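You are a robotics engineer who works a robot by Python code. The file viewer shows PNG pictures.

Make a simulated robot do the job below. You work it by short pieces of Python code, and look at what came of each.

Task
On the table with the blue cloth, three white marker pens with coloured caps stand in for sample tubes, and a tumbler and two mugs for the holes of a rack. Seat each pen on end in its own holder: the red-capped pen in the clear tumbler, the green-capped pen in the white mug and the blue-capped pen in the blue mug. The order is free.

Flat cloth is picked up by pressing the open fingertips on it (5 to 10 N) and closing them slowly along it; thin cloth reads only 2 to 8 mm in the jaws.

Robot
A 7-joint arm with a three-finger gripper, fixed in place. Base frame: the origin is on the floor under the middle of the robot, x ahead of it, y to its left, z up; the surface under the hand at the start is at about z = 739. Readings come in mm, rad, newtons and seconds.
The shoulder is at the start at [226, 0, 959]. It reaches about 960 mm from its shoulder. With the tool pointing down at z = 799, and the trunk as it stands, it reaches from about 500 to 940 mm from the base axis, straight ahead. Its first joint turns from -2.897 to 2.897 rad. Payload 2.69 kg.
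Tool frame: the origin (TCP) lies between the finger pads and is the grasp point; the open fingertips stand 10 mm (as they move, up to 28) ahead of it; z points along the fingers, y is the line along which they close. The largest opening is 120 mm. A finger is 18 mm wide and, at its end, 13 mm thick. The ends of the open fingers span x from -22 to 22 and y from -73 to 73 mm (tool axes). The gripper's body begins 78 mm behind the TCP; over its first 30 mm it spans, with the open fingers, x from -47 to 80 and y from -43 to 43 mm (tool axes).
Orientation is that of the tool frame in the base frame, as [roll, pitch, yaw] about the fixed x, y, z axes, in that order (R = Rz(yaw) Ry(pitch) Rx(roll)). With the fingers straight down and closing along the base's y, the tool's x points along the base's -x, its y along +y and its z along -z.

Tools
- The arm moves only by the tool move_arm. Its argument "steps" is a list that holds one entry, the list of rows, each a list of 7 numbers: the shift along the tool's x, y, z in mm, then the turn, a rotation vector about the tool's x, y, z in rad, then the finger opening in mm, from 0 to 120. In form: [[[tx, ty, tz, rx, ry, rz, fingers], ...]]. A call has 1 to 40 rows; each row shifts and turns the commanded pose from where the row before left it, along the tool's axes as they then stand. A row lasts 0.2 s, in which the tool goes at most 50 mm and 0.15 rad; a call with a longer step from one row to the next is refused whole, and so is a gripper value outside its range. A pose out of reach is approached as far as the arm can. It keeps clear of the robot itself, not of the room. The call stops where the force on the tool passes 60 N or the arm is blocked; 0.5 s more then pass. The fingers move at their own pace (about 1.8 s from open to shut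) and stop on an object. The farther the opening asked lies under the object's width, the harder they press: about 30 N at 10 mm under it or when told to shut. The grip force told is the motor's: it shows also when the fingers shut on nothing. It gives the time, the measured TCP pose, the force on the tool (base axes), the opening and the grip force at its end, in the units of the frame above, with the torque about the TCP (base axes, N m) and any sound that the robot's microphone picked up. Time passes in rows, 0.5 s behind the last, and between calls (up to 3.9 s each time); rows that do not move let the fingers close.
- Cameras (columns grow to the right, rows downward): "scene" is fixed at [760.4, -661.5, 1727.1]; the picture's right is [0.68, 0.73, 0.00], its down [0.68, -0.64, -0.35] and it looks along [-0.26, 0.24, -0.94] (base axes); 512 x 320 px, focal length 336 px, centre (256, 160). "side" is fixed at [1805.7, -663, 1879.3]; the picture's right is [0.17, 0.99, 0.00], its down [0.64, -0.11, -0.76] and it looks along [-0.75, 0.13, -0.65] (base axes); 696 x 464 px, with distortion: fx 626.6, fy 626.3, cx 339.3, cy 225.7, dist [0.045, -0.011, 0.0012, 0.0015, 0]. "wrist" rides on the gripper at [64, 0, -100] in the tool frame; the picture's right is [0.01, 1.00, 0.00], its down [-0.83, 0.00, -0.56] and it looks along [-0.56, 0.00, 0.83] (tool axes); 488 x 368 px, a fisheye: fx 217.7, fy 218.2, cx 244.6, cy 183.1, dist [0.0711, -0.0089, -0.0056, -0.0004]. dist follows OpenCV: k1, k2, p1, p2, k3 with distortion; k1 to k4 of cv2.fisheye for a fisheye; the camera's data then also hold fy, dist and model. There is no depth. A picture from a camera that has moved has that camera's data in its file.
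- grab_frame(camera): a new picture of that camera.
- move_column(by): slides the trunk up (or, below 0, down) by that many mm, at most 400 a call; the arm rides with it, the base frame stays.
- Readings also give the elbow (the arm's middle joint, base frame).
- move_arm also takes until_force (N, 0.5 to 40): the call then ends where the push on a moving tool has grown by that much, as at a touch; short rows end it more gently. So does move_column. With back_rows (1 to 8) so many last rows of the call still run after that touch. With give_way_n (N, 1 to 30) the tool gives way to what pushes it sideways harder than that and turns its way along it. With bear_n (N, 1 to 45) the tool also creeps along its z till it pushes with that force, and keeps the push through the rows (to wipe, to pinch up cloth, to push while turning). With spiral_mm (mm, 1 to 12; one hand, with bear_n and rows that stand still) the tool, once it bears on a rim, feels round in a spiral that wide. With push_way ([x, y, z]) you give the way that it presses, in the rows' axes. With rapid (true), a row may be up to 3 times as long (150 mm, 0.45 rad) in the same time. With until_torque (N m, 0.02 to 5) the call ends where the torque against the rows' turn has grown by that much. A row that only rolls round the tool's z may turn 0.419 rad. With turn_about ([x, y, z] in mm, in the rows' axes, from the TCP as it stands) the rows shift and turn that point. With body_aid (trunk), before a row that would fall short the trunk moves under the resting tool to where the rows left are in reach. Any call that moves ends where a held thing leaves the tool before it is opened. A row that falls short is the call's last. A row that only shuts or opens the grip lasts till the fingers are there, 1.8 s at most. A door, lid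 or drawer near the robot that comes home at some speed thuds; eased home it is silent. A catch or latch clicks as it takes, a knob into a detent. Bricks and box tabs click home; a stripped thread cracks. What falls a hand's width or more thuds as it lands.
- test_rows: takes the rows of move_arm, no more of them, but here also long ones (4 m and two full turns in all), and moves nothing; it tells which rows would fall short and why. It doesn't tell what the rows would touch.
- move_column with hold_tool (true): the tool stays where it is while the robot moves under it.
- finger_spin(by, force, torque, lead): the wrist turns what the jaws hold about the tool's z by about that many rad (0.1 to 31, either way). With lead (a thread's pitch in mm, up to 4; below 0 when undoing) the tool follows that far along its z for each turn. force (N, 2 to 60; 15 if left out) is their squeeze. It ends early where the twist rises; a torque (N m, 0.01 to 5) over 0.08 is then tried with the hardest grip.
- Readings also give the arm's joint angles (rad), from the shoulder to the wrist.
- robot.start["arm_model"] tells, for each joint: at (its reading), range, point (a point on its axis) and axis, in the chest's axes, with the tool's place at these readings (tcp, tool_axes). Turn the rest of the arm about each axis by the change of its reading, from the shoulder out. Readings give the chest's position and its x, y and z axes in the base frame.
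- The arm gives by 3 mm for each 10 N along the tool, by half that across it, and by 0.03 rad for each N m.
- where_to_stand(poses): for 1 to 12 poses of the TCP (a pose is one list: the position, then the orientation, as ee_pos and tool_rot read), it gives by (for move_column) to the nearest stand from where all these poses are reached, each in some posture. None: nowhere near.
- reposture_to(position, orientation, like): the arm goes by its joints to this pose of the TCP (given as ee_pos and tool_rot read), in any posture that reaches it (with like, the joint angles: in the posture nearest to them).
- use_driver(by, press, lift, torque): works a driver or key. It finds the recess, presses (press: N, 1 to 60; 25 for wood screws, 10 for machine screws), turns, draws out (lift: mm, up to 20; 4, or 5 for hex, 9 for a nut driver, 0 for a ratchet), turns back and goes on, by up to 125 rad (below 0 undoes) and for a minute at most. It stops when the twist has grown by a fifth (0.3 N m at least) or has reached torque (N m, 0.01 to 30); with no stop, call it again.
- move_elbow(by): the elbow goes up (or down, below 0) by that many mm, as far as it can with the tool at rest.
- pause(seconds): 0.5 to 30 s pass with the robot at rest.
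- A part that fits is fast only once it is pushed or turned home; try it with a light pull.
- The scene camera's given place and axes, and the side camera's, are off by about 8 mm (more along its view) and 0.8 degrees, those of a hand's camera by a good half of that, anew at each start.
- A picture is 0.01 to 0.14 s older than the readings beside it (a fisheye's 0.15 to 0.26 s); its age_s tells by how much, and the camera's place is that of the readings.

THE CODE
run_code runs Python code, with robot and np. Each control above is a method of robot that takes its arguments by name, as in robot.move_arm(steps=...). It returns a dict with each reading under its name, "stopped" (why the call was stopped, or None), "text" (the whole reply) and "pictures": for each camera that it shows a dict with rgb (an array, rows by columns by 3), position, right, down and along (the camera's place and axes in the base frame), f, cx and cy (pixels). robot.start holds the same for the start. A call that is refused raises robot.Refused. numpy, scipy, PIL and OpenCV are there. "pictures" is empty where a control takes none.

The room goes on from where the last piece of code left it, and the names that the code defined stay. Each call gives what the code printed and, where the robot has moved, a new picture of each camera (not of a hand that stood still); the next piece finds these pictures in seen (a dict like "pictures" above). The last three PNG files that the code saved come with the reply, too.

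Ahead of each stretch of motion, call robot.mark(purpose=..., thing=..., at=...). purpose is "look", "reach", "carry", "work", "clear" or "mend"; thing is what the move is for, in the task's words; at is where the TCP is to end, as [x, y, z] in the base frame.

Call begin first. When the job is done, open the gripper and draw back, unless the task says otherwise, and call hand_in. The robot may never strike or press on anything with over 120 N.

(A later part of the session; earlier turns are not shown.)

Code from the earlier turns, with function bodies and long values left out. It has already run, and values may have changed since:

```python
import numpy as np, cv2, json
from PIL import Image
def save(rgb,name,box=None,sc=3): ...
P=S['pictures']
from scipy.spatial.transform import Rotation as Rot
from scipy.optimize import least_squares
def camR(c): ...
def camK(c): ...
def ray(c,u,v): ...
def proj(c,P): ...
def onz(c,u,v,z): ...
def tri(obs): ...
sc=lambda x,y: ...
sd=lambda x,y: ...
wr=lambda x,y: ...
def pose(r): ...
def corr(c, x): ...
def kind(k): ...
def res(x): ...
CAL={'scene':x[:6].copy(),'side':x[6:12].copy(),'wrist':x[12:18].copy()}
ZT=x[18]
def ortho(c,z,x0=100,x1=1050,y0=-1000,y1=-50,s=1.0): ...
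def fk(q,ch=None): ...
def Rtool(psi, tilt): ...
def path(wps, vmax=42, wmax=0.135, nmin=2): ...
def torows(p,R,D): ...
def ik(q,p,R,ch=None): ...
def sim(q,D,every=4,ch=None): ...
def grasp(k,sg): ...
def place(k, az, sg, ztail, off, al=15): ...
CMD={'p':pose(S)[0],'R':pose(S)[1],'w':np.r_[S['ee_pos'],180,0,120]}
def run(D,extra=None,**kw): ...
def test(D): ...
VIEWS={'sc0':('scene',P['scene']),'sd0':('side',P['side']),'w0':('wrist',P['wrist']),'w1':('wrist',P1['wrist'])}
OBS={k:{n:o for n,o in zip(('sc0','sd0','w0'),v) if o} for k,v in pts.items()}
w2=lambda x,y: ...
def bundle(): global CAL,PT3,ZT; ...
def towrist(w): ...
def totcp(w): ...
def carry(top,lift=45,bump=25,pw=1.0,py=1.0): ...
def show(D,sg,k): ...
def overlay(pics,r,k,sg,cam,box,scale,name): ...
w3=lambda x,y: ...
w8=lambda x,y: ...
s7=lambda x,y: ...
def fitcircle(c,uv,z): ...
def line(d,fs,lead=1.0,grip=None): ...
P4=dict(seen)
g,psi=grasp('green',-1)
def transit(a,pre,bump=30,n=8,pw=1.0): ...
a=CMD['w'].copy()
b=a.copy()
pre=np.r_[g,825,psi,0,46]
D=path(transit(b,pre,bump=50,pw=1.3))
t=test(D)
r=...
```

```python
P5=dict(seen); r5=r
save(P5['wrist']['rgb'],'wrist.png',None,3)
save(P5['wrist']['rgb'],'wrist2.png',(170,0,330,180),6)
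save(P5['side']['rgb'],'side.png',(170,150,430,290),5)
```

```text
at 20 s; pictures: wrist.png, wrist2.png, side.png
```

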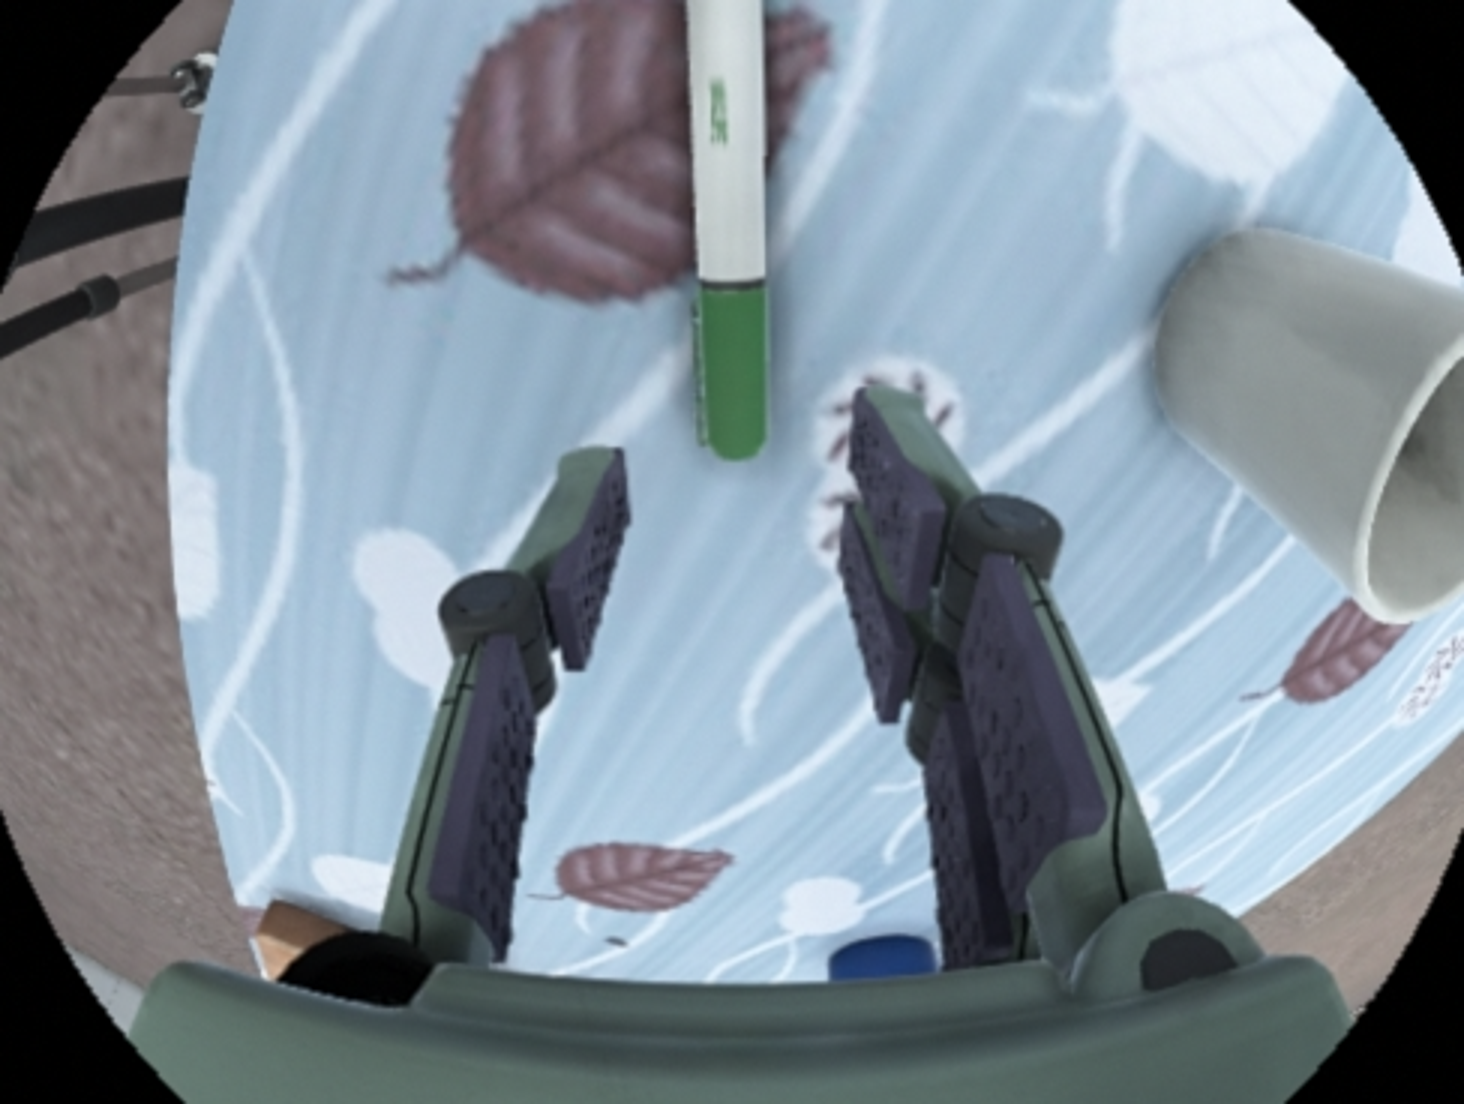

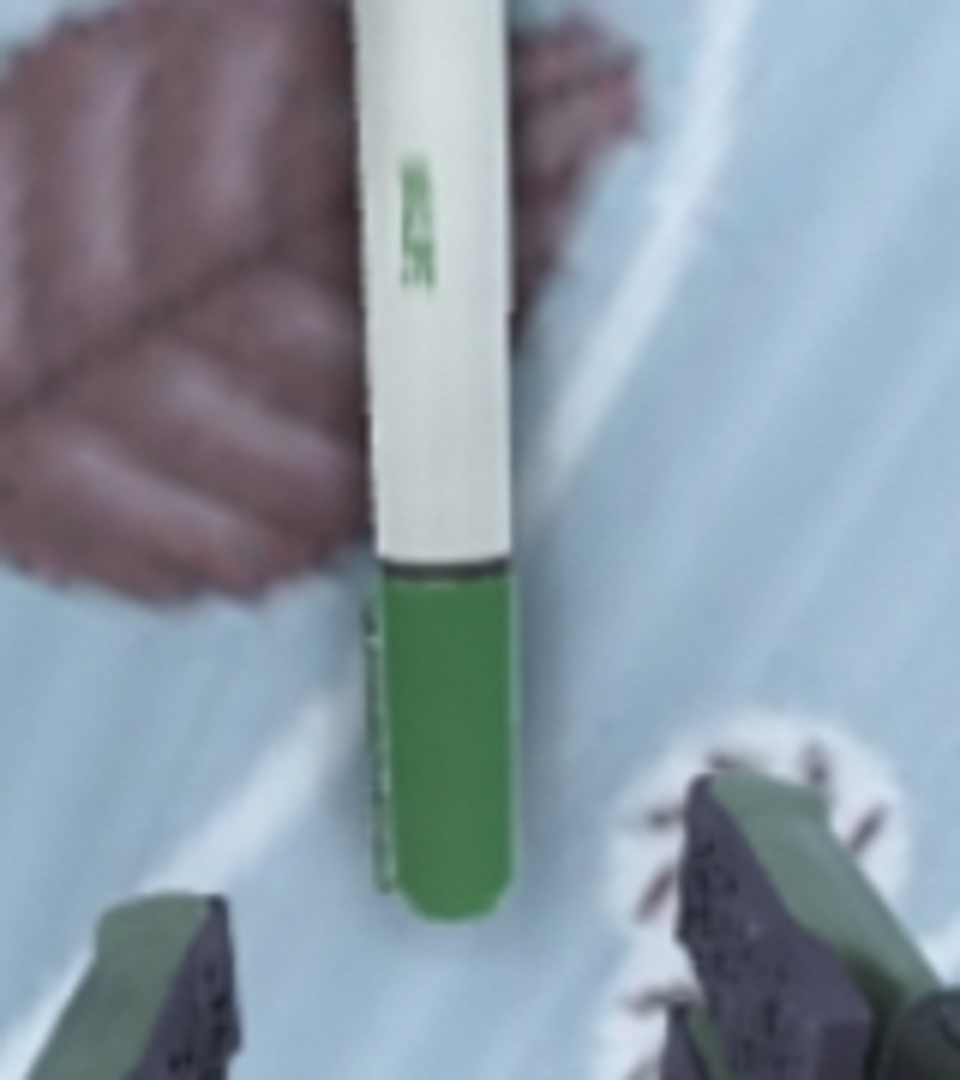

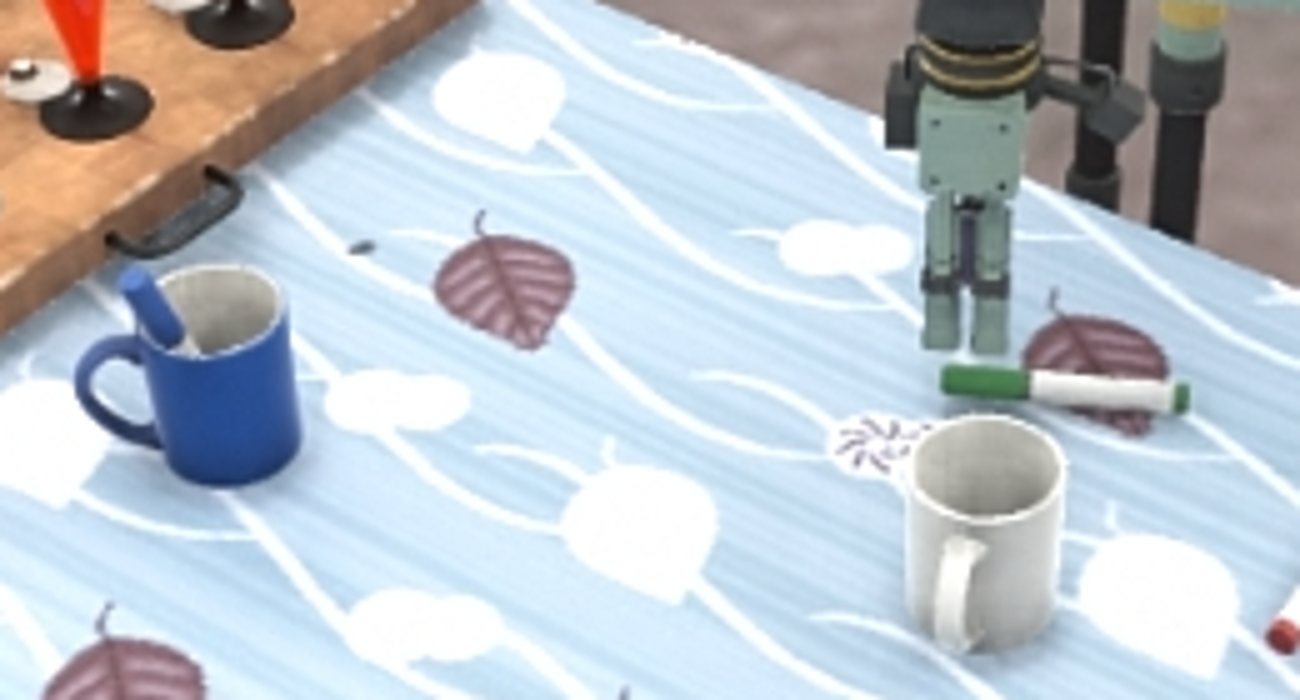

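```python
VIEWS['w5']=('wrist',P5['wrist'])
for k,o in {'leaf2stem':wr(388,278),'leaf1stem':wr(529,897),'leaf1tip':wr(735,860),'spot':wr(616,941),'curl2':wr(750,745),'curl3':wr(890,864),'leaf3stem':wr(1241,699),'wstem2':wr(875,790)}.items(): OBS[k]['w5']=o
bundle()
c=corr(P5['wrist'],CAL['wrist']); p,R=pose(r5); w6=lambda x,y:(170+x/6-.5,y/6-.5)
for n,u,z in(('cap end top',w6(455,921),16),('cap mid',w6(451,750),9),('body',w6(433,60),9),('joint top',w6(446,572),18)):
    print(n,R.T@(onz(c,*u,ZT+z)-p))
print('finger mid',[R.T@(onz(c,*u,p[2]-29)-p) for u in(w6(228,900),w6(242,1045),w6(693,778),w6(677,935))])
rim=[wr(1354,575),wr(1400,623),wr(1375,490),wr(1410,420),wr(1450,358),wr(1440,611),wr(1368,610)]
Q=np.array([onz(c,*u,833)[:2] for u in rim]); print(least_squares(lambda a:np.linalg.norm(Q-a,axis=1)-40.2,[677,-401]).x)
```

```text
157.2294578999285 266 [(array([1.52, 9.54, 1.25]), array([-1.14,  0.3 , -0.33])), (array([-4.98,  4.09,  0.01]), array([-0.1 ,  0.13,  0.36])), (array([-0.75, -4.45,  6.06]), array([ 0.18, -0.08,  0.44]))] table 735.5808042918936 tip 29.670980107356776
blue_cap [ 337.93 -573.81  744.5 ]
blue_end [ 353.04 -708.71  744.36]
blue_joint [ 343.8  -622.67  745.23]
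green_cap [ 509.63 -390.21  744.68]
green_joint [ 523.29 -341.33  744.62]
green_end [ 550.69 -259.16  744.72]
red_cap [ 637.31 -169.24  744.53]
red_joint [ 672.91 -201.39  744.58]
red_end [ 739.47 -262.07  744.22]
bluemug_rim [ 488.51 -779.39  834.12]
whitemug_rim [ 678.01 -402.64  829.36]
tumbler_rim [ 922.78 -459.15  829.08]
cap end top [-13.31   0.07  72.93]
cap mid [ 9.4  -0.4  79.91]
body [97.97 -2.23 79.82]
joint top [35.65 -0.96 70.88]
finger mid [array([ 10.58, -23.49,  28.98]), array([ -6.84, -23.52,  28.99]), array([23.63, 23.27, 28.99]), array([ 6.33, 23.03, 29.01])]
[ 679.38 -399.21]
at 20 s; pictures: none, as the robot has not moved
```

```python
PEN={k:(PT3[k+'_cap'],PT3[k+'_end']) for k in('blue','green','red')}
H={'blue':PT3['bluemug_rim'],'green':np.array([678.8,-400.8,833.]),'red':PT3['tumbler_rim']+[0,1,2.5]}
g=(p+R@[1.0,-1.2,0])[:2]
a=CMD['w']; b=np.r_[g,767.5,a[3]+1.1,0,40]
D=[np.r_[(a+(b-a)*min(1,f*1.3))[:2],a[2]+(b[2]-a[2])*f,(a+(b-a)*min(1,f*1.3))[3:]] for f in(.25,.6,.83,.95,1)]
r=run(D,extra=[[0,0,0,0,0,0,0]])
DG=16
AZ=-88
top=np.r_[place('green',AZ,-1,860,-2),0]
D=carry(top,lift=70,bump=75,pw=1.15,py=1.0); show(D,-1,'green'); sim(r['joint angles'],D)
t=test(list(D)+[np.r_[place('green',AZ,-1,746,-4),0]])
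```

```text
time_s: 22.2
ee_pos: [510.5, -375.5, 767.9]
tool_rot: [3.139, 0.001, 1.287]
force: [-0.7, 0.0, 2.3]
moment: [0.03, -0.05, -0.02]
gripper_width: 20.0
grip_force: 29.9
joint angles: [-0.04, 1.698, 1.543, 1.913, -1.7, -1.553, -0.021]
elbow: [585.7, -23.2, 1005.1]
joints allow a turn about the tool's z of: [2.967, -3.142]
trunk travel left (down, up): [-536.0, 78.0]
chest position: [125.3, 0.6, 959.7]
chest axes: [[1.0, 0.0, 0.0002], [0.0, 1.0, -0.0001], [-0.0002, 0.0001, 1.0]]
err [-1.15 -0.81  0.4 ] [-1.69 -2.21 -0.38] stopped None
[ 512. -375.  784.   74.   -0.] tail [ 546. -259.  761.] to holder 195.0
[ 514. -375.  814.   74.   -1.] tail [ 547. -259.  789.] to holder 193.0
[ 526. -379.  849.   76.   -8.] tail [ 554. -265.  811.] to holder 184.0
[ 539. -387.  867.   78.  -15.] tail [ 561. -278.  814.] to holder 170.0
[ 552. -396.  890.   80.  -22.] tail [ 570. -294.  824.] to holder 153.0
[ 567. -404.  916.   82.  -30.] tail [ 580. -311.  837.] to holder 134.0
[ 582. -411.  940.   84.  -37.] tail [ 592. -328.  850.] to holder 113.0
[ 599. -416.  961.   85.  -44.] tail [ 605. -346.  861.] to holder 92.0
[ 618. -420.  976.   87.  -52.] tail [ 621. -362.  868.] to holder 70.0
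[ 636. -419.  984.   89.  -59.] tail [ 638. -376.  868.] to holder 48.0
[ 656. -417.  986.   90.  -67.] tail [ 656. -389.  866.] to holder 26.0
[ 671. -412.  984.   91.  -72.] tail [ 671. -396.  862.] to holder 10.0
[ 679. -409.  983.   92.  -75.] tail [ 679. -399.  860.] to holder 2.0
3 [ 539. -387.  867.   78.  -15.] [-0.17  1.71  1.32  1.88 -1.79 -1.5   0.02] elb [ 581.   26. 1018.] wr [ 551. -327. 1094.] 
7 [ 599. -416.  961.   85.  -44.] [-0.29  1.57  1.12  1.84 -1.75 -1.23  0.07] elb [579.  72. 973.] wr [ 613. -252. 1129.] 
11 [ 671. -412.  984.   91.  -72.] [-0.39  1.27  1.05  1.85 -1.65 -0.9   0.23] elb [561. 103. 870.] wr [ 666. -188. 1057.] 
12 [ 679. -409.  983.   92.  -75.] [-0.4   1.23  1.05  1.85 -1.65 -0.87  0.26] elb [556. 105. 855.] wr [ 671. -182. 1043.] 
every row is in reach
at 22 s; pictures: scene, wrist, side
```

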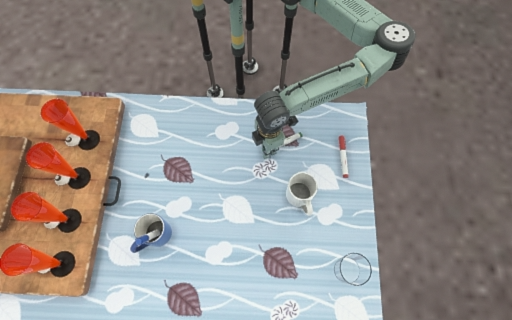

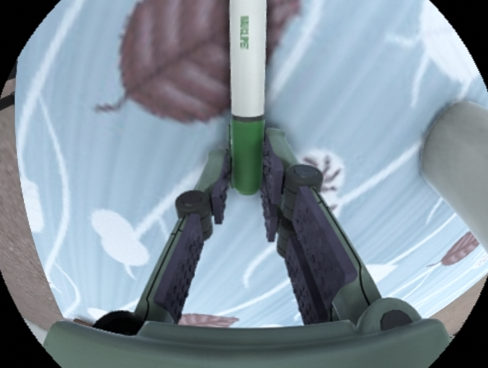

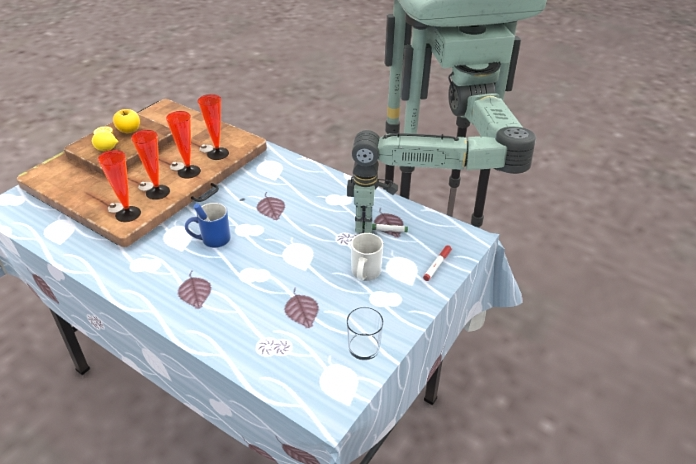

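```python
P6=dict(seen); r6=r
robot.mark(purpose='carry',thing='green-capped pen',at=[float(v) for v in place('green',AZ,-1,746,-4)[:3]])
r=run(D); r7=r
P7={n:robot.grab_frame(camera=n)['pictures'][n] for n in('side','scene','wrist')}
overlay(P7,r,'green',-1,'side',(320,160,440,295),7,'side.png')
overlay(P7,r,'green',-1,'scene',(260,140,350,230),10,'scene.png')
```

```text
time_s: 24.0
ee_pos: [582.9, -409.5, 938.9]
tool_rot: [-3.138, 0.649, 1.464]
force: [0.0, 0.2, 0.4]
moment: [-0.03, 0.04, 0.01]
gripper_width: 0.1
grip_force: 11.3
joint angles: [-0.265, 1.604, 1.152, 1.848, -1.766, -1.316, 0.056]
elbow: [584.0, 64.0, 984.8]
joints allow a turn about the tool's z of: [2.967, -3.316]
trunk travel left (down, up): [-535.0, 78.0]
chest position: [125.0, 1.4, 957.7]
chest axes: [[1.0, -0.0001, -0.0002], [0.0001, 1.0, -0.0002], [0.0002, 0.0002, 1.0]]
stopped in row 8: the held thing left the tool; the commanded pose is now the measured one
err [-96.18  -0.64 -43.67] [ 660.2   -21.7  -139.55] stopped stopped in row 8: the held thing left the tool; the commanded pose is now the measured one
at 24 s; pictures: scene, wrist, side, side.png, scene.png
```

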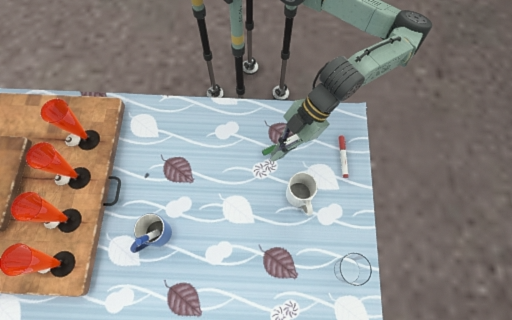

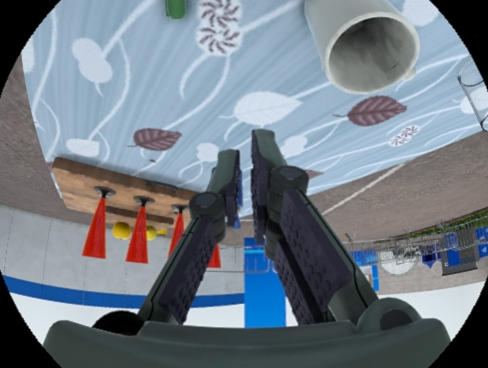

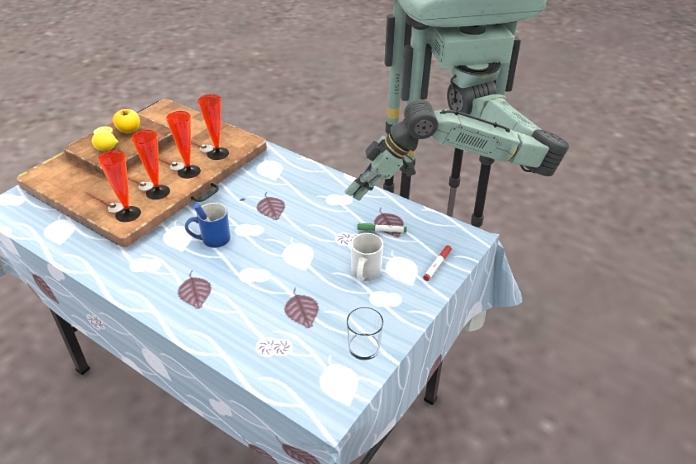

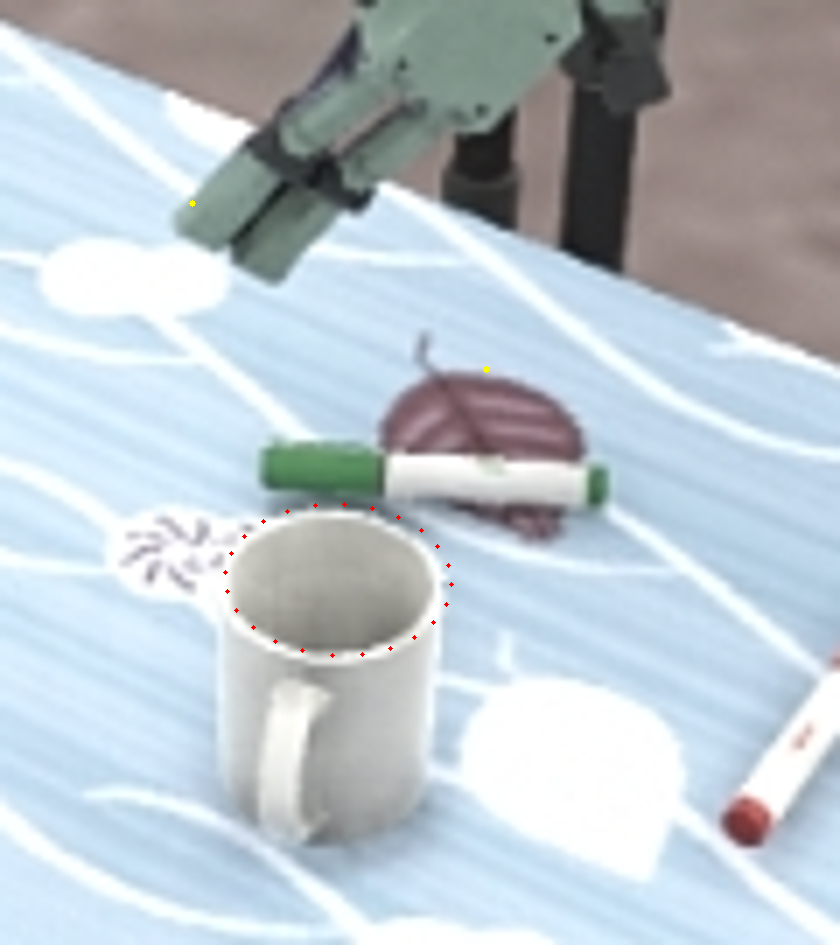

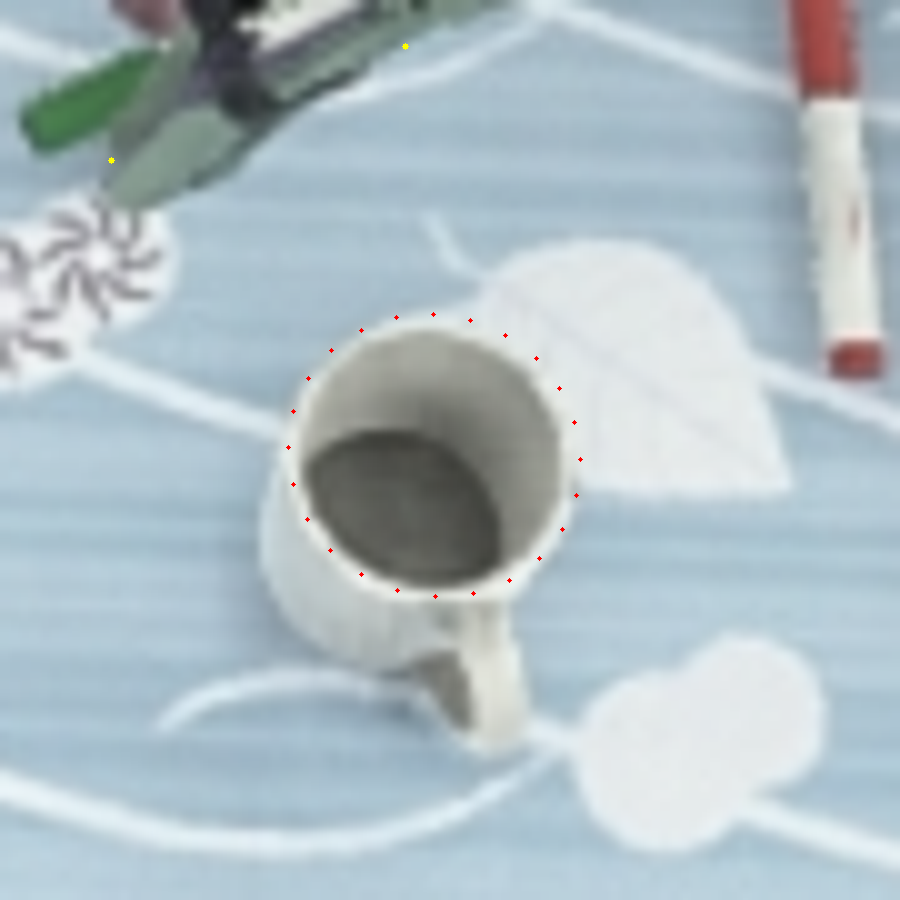

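```python
def sync(r,w5):
    p,R=pose(r); s=least_squares(lambda a:Rot.from_matrix(Rtool(*a).T@R).as_rotvec(),CMD['w'][3:5]).x
    CMD.update(p=p,R=R,w=np.r_[p,s,w5]); print(CMD['w'])
sync(r7,0)
save(P6['wrist']['rgb'],'grip.png',(190,90,310,240),8)
P8=dict(seen)
a=Image.fromarray(P['side']['rgb']).crop((350,212,420,242)).resize((1120,480),Image.BICUBIC)
b=Image.fromarray(P8['side']['rgb']).crop((350,212,420,242)).resize((1120,480),Image.BICUBIC)
Image.fromarray(np.vstack([np.array(a),np.array(b)])).save('cmp.png')
overlay(P8,r7,'green',-1,'wrist',(140,0,488,180),4,'wrist.png')
```

```text
[ 582.9  -409.5   938.9    83.76  -37.19    0.  ]
at 24 s; pictures: grip.png, cmp.png, wrist.png
```

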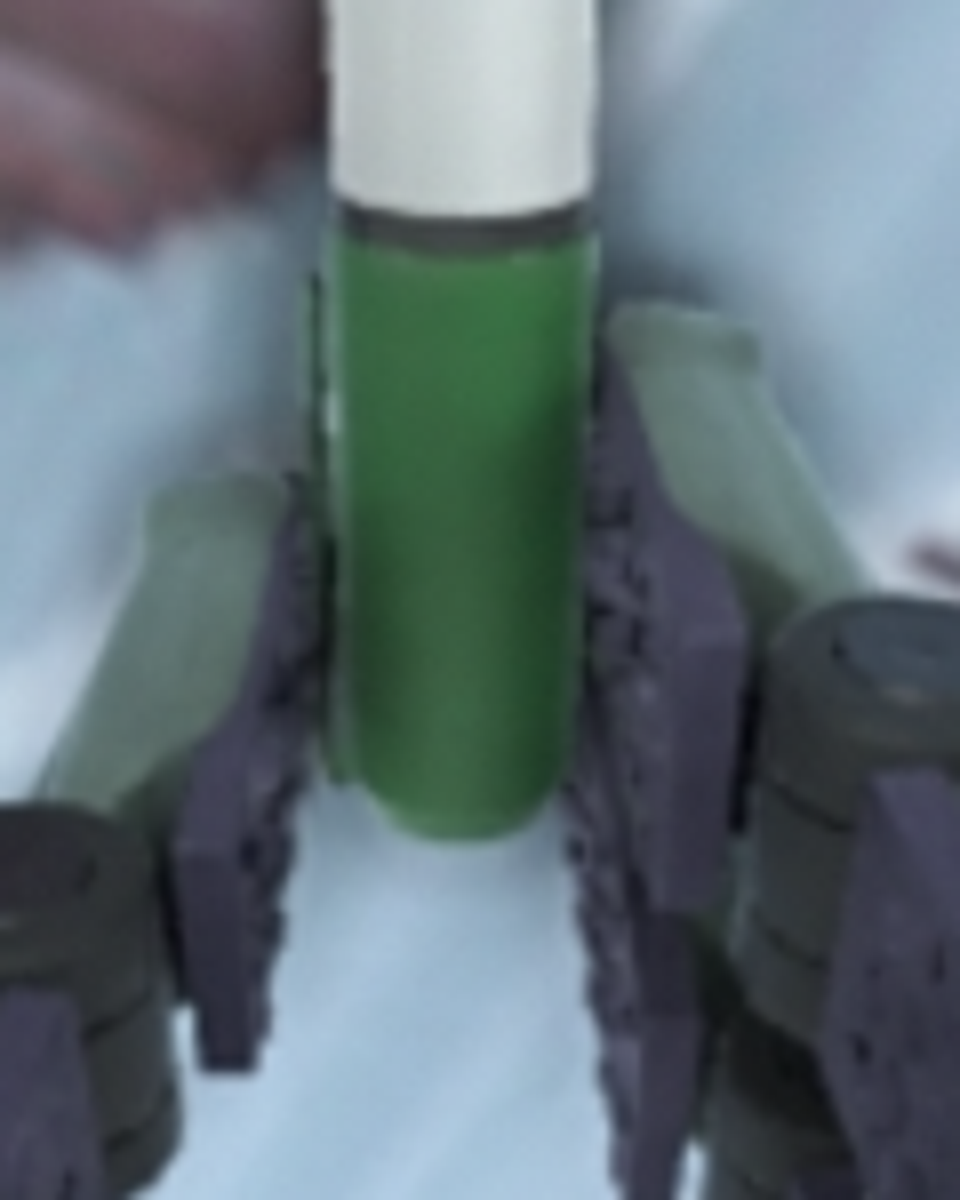

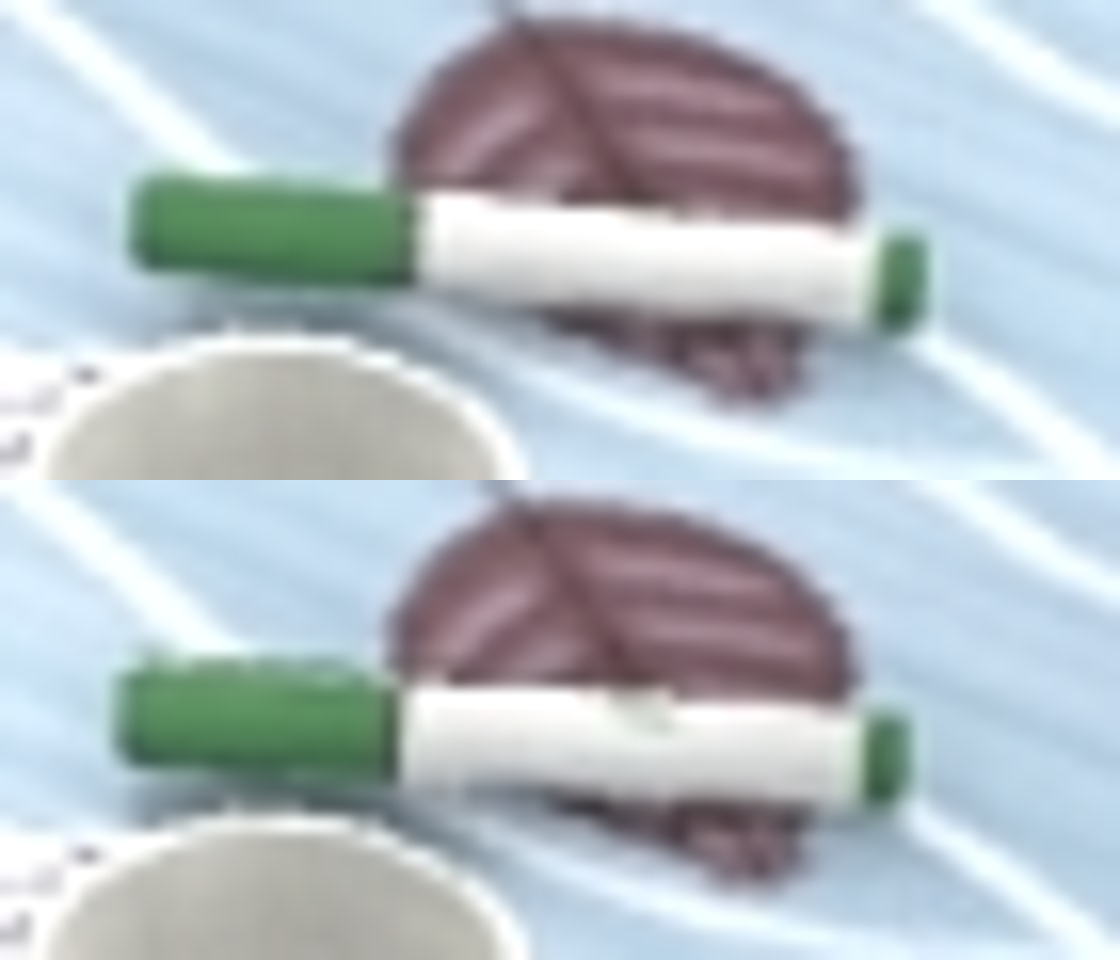

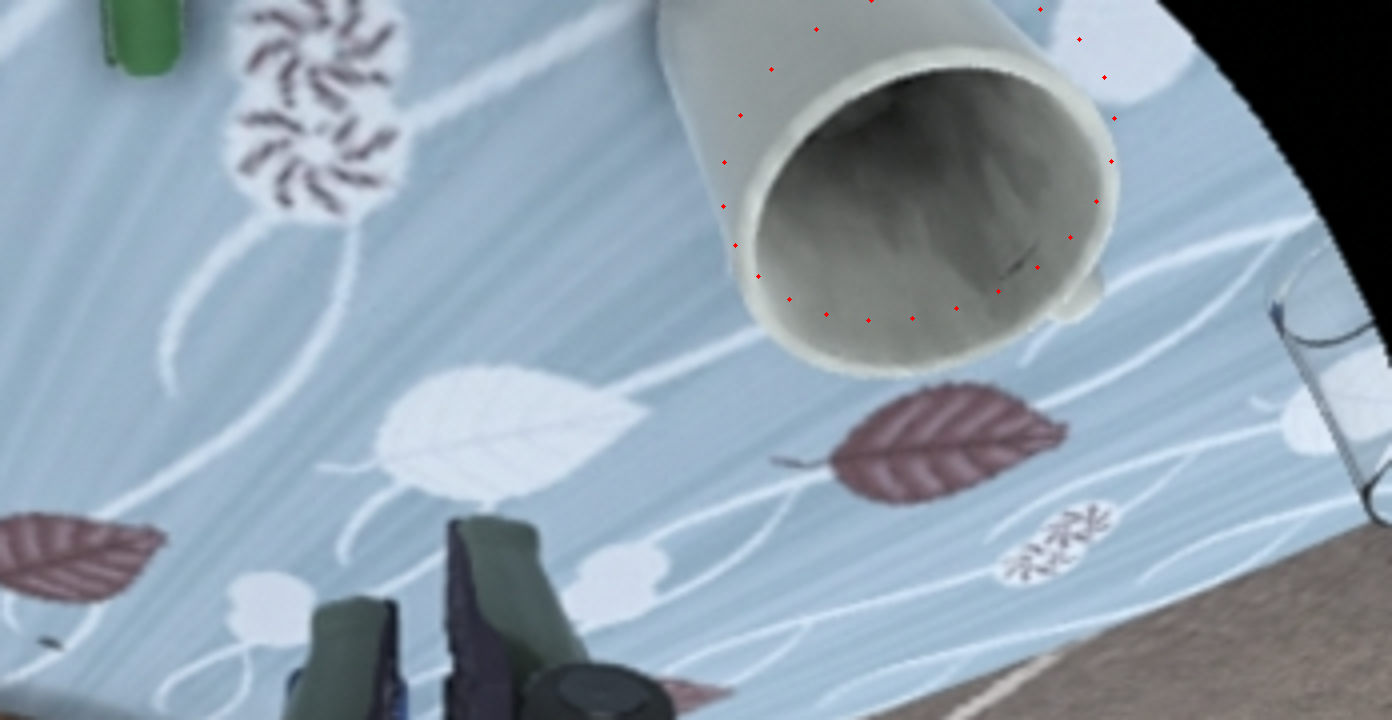

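```python
pre=np.r_[g+[0,0],792,74.5,0,44]
mid=CMD['w']*.35+pre*.65; mid[2]=862; mid[5]=44
D=path([CMD['w'],mid,pre]); print(D.round(0))
robot.mark(purpose='mend',thing='green-capped pen',at=[float(g[0]),float(g[1]),765.])
r=run(D); r9=r
P9={n:robot.grab_frame(camera=n)['pictures'][n] for n in('wrist',)}
save(P9['wrist']['rgb'],'wrist2.png',(170,0,330,200),6)
```

```text
[[ 577. -407.  933.   83.  -34.    8.]
 [ 567. -402.  919.   82.  -29.   22.]
 [ 553. -395.  896.   80.  -22.   37.]
 [ 540. -388.  868.   78.  -15.   44.]
 [ 526. -382.  835.   76.   -7.   44.]
 [ 516. -377.  807.   75.   -2.   44.]
 [ 512. -375.  792.   75.    0.   44.]]
time_s: 25.7
ee_pos: [513.3, -374.5, 790.8]
tool_rot: [3.14, 0.003, 1.299]
force: [0.7, -0.7, -0.5]
moment: [-0.02, -0.04, 0.03]
gripper_width: 44.0
grip_force: 0.0
joint angles: [-0.044, 1.712, 1.497, 1.899, -1.728, -1.592, -0.019]
elbow: [583.4, -20.9, 1009.2]
joints allow a turn about the tool's z of: [2.967, -3.142]
trunk travel left (down, up): [-535.0, 78.0]
chest position: [124.9, 1.3, 957.5]
chest axes: [[1.0, 0.0, 0.0], [0.0, 1.0, 0.0], [0.0, 0.0, 1.0]]
err [ 1.65  0.19 -1.2 ] [-3.32 -0.73 -1.27] stopped None
at 26 s; pictures: scene, wrist, side, wrist2.png
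```

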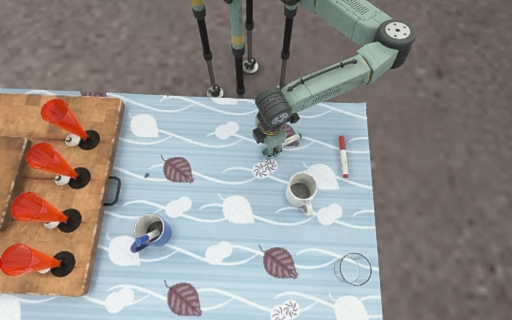

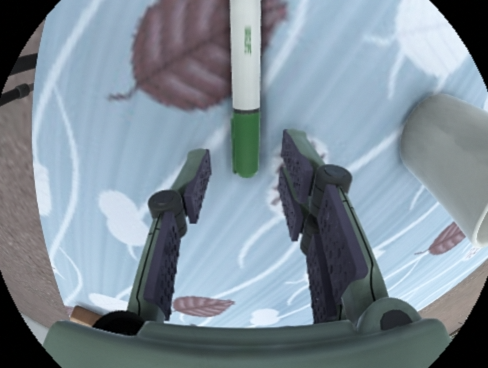

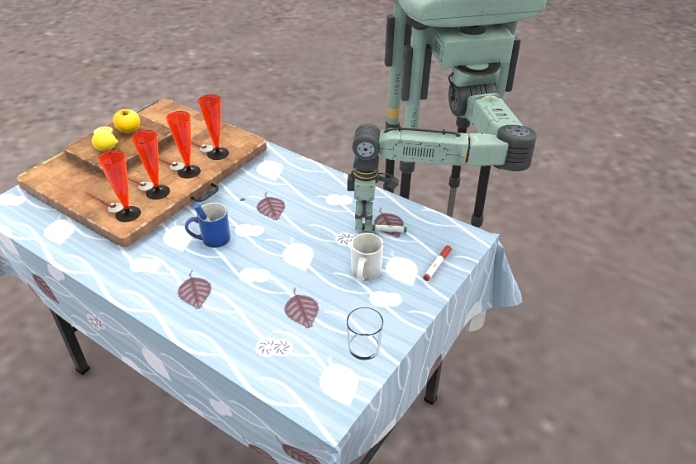

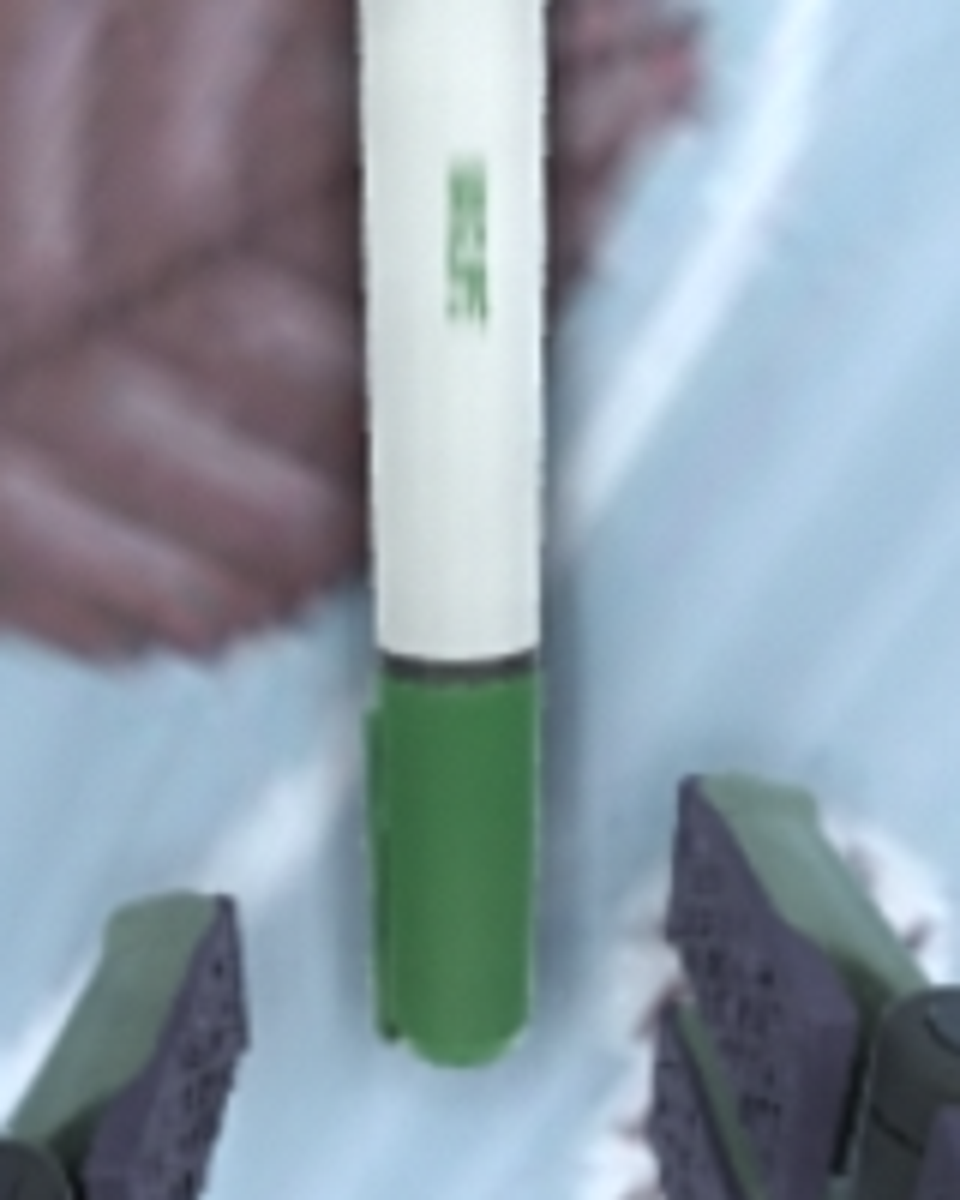

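```python
c=corr(P9['wrist'],CAL['wrist']); p,R=pose(r9)
for n,u,z in(('cap end top',w6(465,1068),16),('cap mid',w6(461,850),9),('body',w6(452,60),9),('joint top',w6(460,673),18)):
    print(n,R.T@(onz(c,*u,ZT+z)-p))
dz=np.cumsum([10,9]+[1.5]*11)
r=run(line([-0.5,0,-dz[-1]],dz/dz[-1],lead=2),until_force=3)
```

```text
cap end top [-17.6    0.68  39.27]
cap mid [ 7.18  0.27 46.2 ]
body [89.67 -0.45 45.95]
joint top [30.14  0.09 37.13]
time_s: 27.9
ee_pos: [512.5, -374.7, 767.9]
tool_rot: [3.14, 0.005, 1.299]
force: [-0.3, 0.6, 0.4]
moment: [-0.02, 0.01, -0.02]
gripper_width: 44.0
grip_force: 0.1
joint angles: [-0.044, 1.695, 1.538, 1.911, -1.698, -1.559, -0.026]
elbow: [584.1, -18.3, 1002.5]
joints allow a turn about the tool's z of: [2.967, -3.142]
trunk travel left (down, up): [-534.0, 79.0]
chest position: [124.9, 1.3, 957.2]
chest axes: [[1.0, 0.0, 0.0], [0.0, 1.0, 0.0], [0.0, 0.0, 1.0]]
stopped in row 7: the force on the tool changed by as much as was asked; the commanded pose now lies on the row's line, as far along as the tool got
err [ 1.35 -0.01 11.4 ] [-5.24 -0.2  -1.27] stopped stopped in row 7: the force on the tool changed by as much as was asked; the commanded pose now lies on the row's line, as far along as the tool got
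at 28 s; pictures: scene, wrist, side
```

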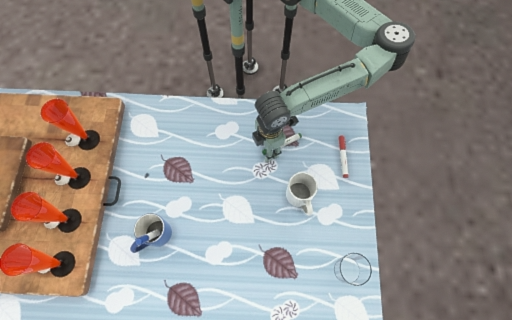

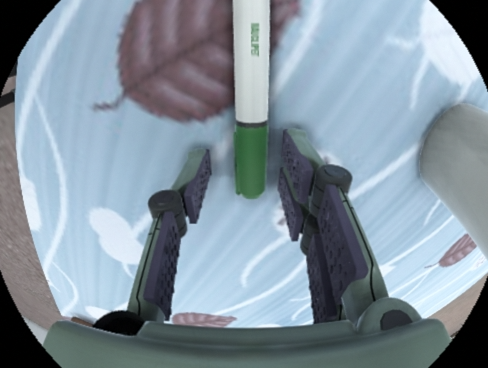

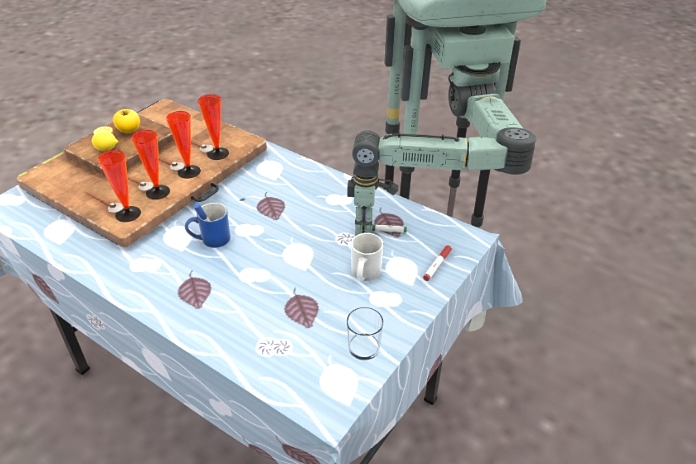

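```python
CMD['p'][2]=767.9; CMD['w'][2]=767.9
r=robot.move_arm(steps=[[[0,0,0,0,0,0,13]]]); print(r['text']); CMD['w'][5]=13
A_=robot.grab_frame(camera='wrist')['pictures']['wrist']
if r['gripper_width']>16 and r['grip_force']>8:
    DG=19
    robot.mark(purpose='carry',thing='green-capped pen',at=[float(v) for v in place('green',AZ,-1,748,-4)[:3]])
    r=run(line([0,0,24],np.cumsum([2,3,5,7,7])/24))
B_=robot.grab_frame(camera='wrist')['pictures']['wrist']
Image.fromarray(np.hstack([np.array(Image.fromarray(q_['rgb']).crop((200,0,295,230)).resize((475,1150),Image.BICUBIC)) for q_ in(A_,B_)])).save('grip.png')
```

```text
time_s: 28.6
ee_pos: [512.5, -374.7, 767.9]
tool_rot: [3.14, 0.005, 1.299]
force: [0.3, -0.6, -0.1]
mean force: [-0.02, -0.53, 0.34]
moment: [-0.01, -0.04, -0.01]
gripper_width: 19.7
grip_force: 16.9
joint angles: [-0.044, 1.695, 1.536, 1.911, -1.698, -1.559, -0.026]
elbow: [584.1, -18.3, 1002.5]
joints allow a turn about the tool's z of: [2.967, -3.142]
trunk travel left (down, up): [-534.0, 79.0]
chest position: [124.9, 1.3, 957.3]
chest axes: [[1.0, 0.0, 0.0], [0.0, 1.0, 0.0], [0.0, 0.0, 1.0]]
time_s: 30.0
ee_pos: [511.5, -375.0, 793.1]
tool_rot: [3.14, 0.005, 1.299]
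force: [-0.5, 0.0, 0.5]
moment: [-0.02, -0.02, -0.02]
gripper_width: 19.7
grip_force: 16.6
joint angles: [-0.044, 1.717, 1.492, 1.902, -1.735, -1.593, -0.023]
elbow: [581.5, -19.0, 1012.0]
joints allow a turn about the tool's z of: [2.967, -3.142]
trunk travel left (down, up): [-534.0, 79.0]
chest position: [124.9, 1.3, 957.3]
chest axes: [[1.0, 0.0, 0.0], [0.0, 1.0, 0.0], [0.0, 0.0, 1.0]]
err [ 0.35 -0.31  1.2 ] [-5.24 -0.2  -1.27] stopped None
at 30 s; pictures: scene, wrist, side, grip.png
```

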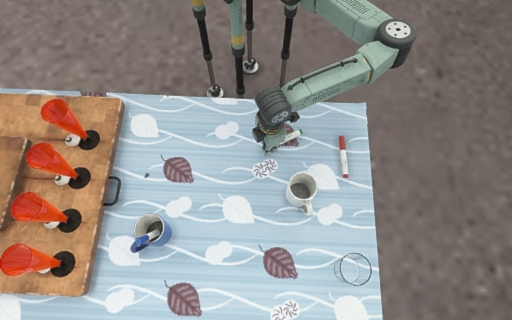

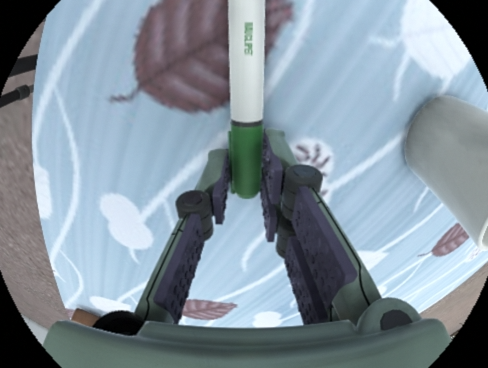

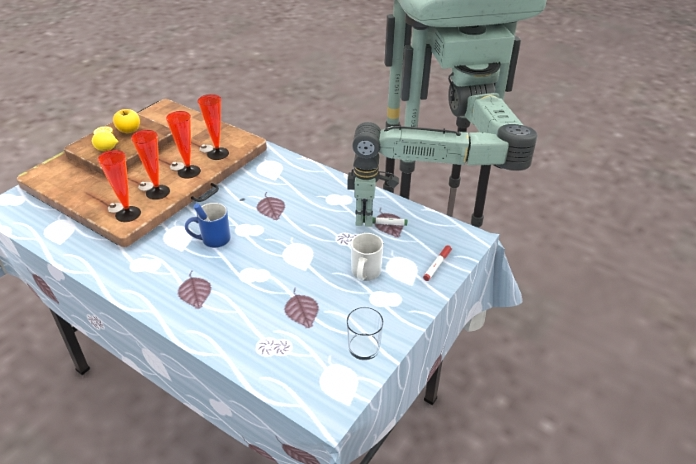

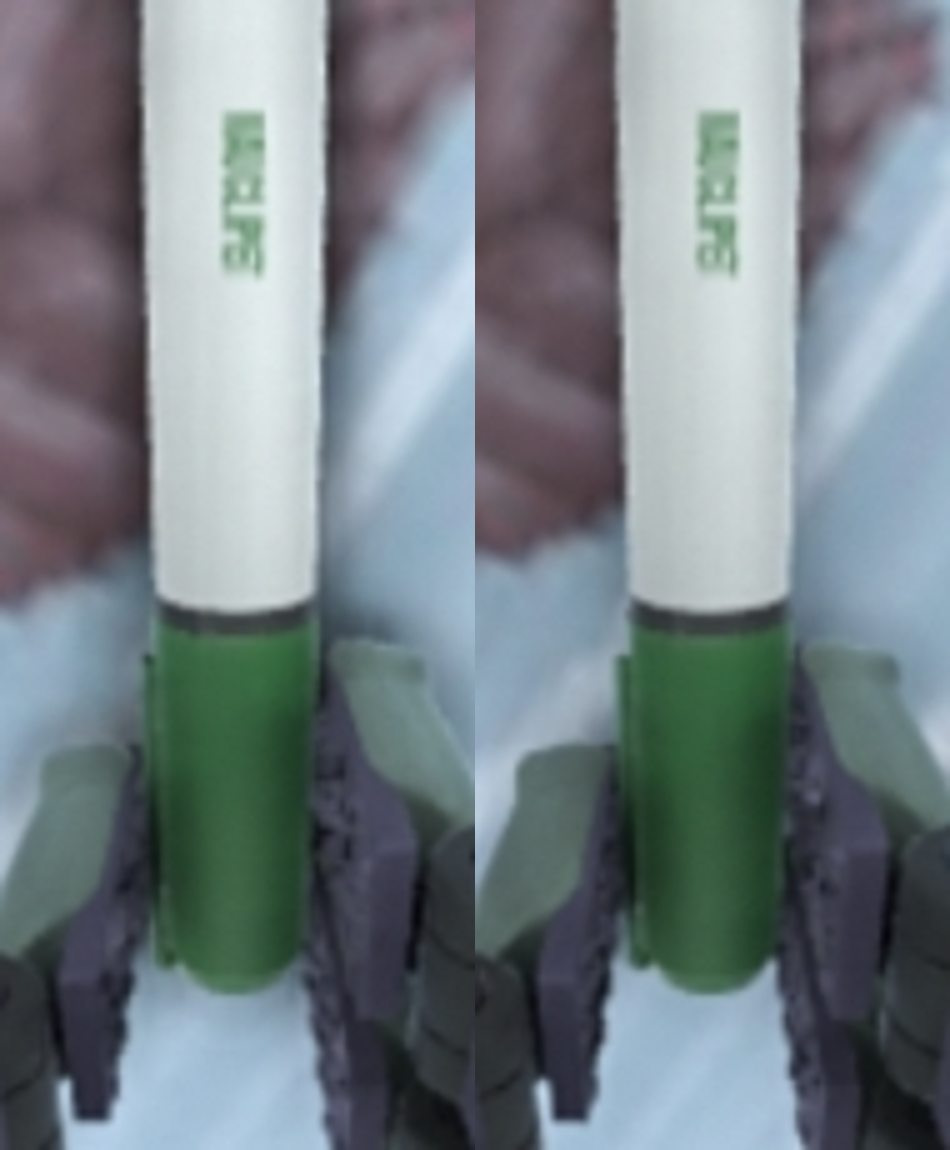

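```python
ZG=20.5; H['green']=np.array([678.5,-401.5,833.])
top=np.r_[place('green',AZ,-1,860,-2),13]
D=carry(top,lift=46,bump=75,pw=1.15,py=1.0); show(D,-1,'green')
r=run(D); r10=r
P10={n:robot.grab_frame(camera=n)['pictures'][n] for n in('side','scene','wrist')}
overlay(P10,r,'green',-1,'side',(320,160,440,295),7,'side.png')
overlay(P10,r,'green',-1,'scene',(260,140,350,230),10,'scene.png')
```

```text
[ 512. -375.  808.   75.   -0.] tail [ 543. -261.  786.] to holder 195.0
[ 518. -376.  835.   76.   -4.] tail [ 547. -264.  807.] to holder 190.0
[ 531. -382.  856.   78.  -11.] tail [ 555. -272.  814.] to holder 179.0
[ 543. -390.  874.   79.  -18.] tail [ 563. -286.  819.] to holder 164.0
[ 557. -399.  897.   81.  -25.] tail [ 572. -301.  829.] to holder 146.0
[ 571. -407.  921.   83.  -32.] tail [ 582. -318.  842.] to holder 128.0
[ 586. -413.  944.   84.  -39.] tail [ 594. -334.  854.] to holder 108.0
[ 603. -418.  962.   86.  -46.] tail [ 608. -350.  863.] to holder 87.0
[ 620. -421.  975.   87.  -53.] tail [ 623. -366.  869.] to holder 66.0
[ 638. -420.  981.   89.  -60.] tail [ 639. -379.  869.] to holder 45.0
[ 657. -418.  983.   90.  -67.] tail [ 657. -390.  866.] to holder 24.0
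[ 671. -413.  981.   91.  -72.] tail [ 671. -397.  863.] to holder 9.0
[ 679. -410.  979.   92.  -75.] tail [ 678. -400.  860.] to holder 2.0
time_s: 33.0
ee_pos: [680.6, -410.2, 980.4]
tool_rot: [3.138, 1.306, 1.604]
force: [-0.3, -0.8, 0.0]
moment: [-0.02, -0.01, -0.03]
gripper_width: 19.7
grip_force: 17.0
joint angles: [-0.387, 1.223, 1.044, 1.848, -1.637, -0.874, 0.264]
elbow: [555.5, 102.5, 851.4]
joints allow a turn about the tool's z of: [2.618, -3.316]
trunk travel left (down, up): [-534.0, 79.0]
chest position: [125.8, 0.5, 956.7]
chest axes: [[1.0, 0.0, 0.0001], [0.0, 1.0, 0.0], [-0.0001, 0.0, 1.0]]
err [1.8  0.03 1.11] [ 3.03 -0.83  1.77] stopped None
at 33 s; pictures: scene, wrist, side, side.png, scene.png
```

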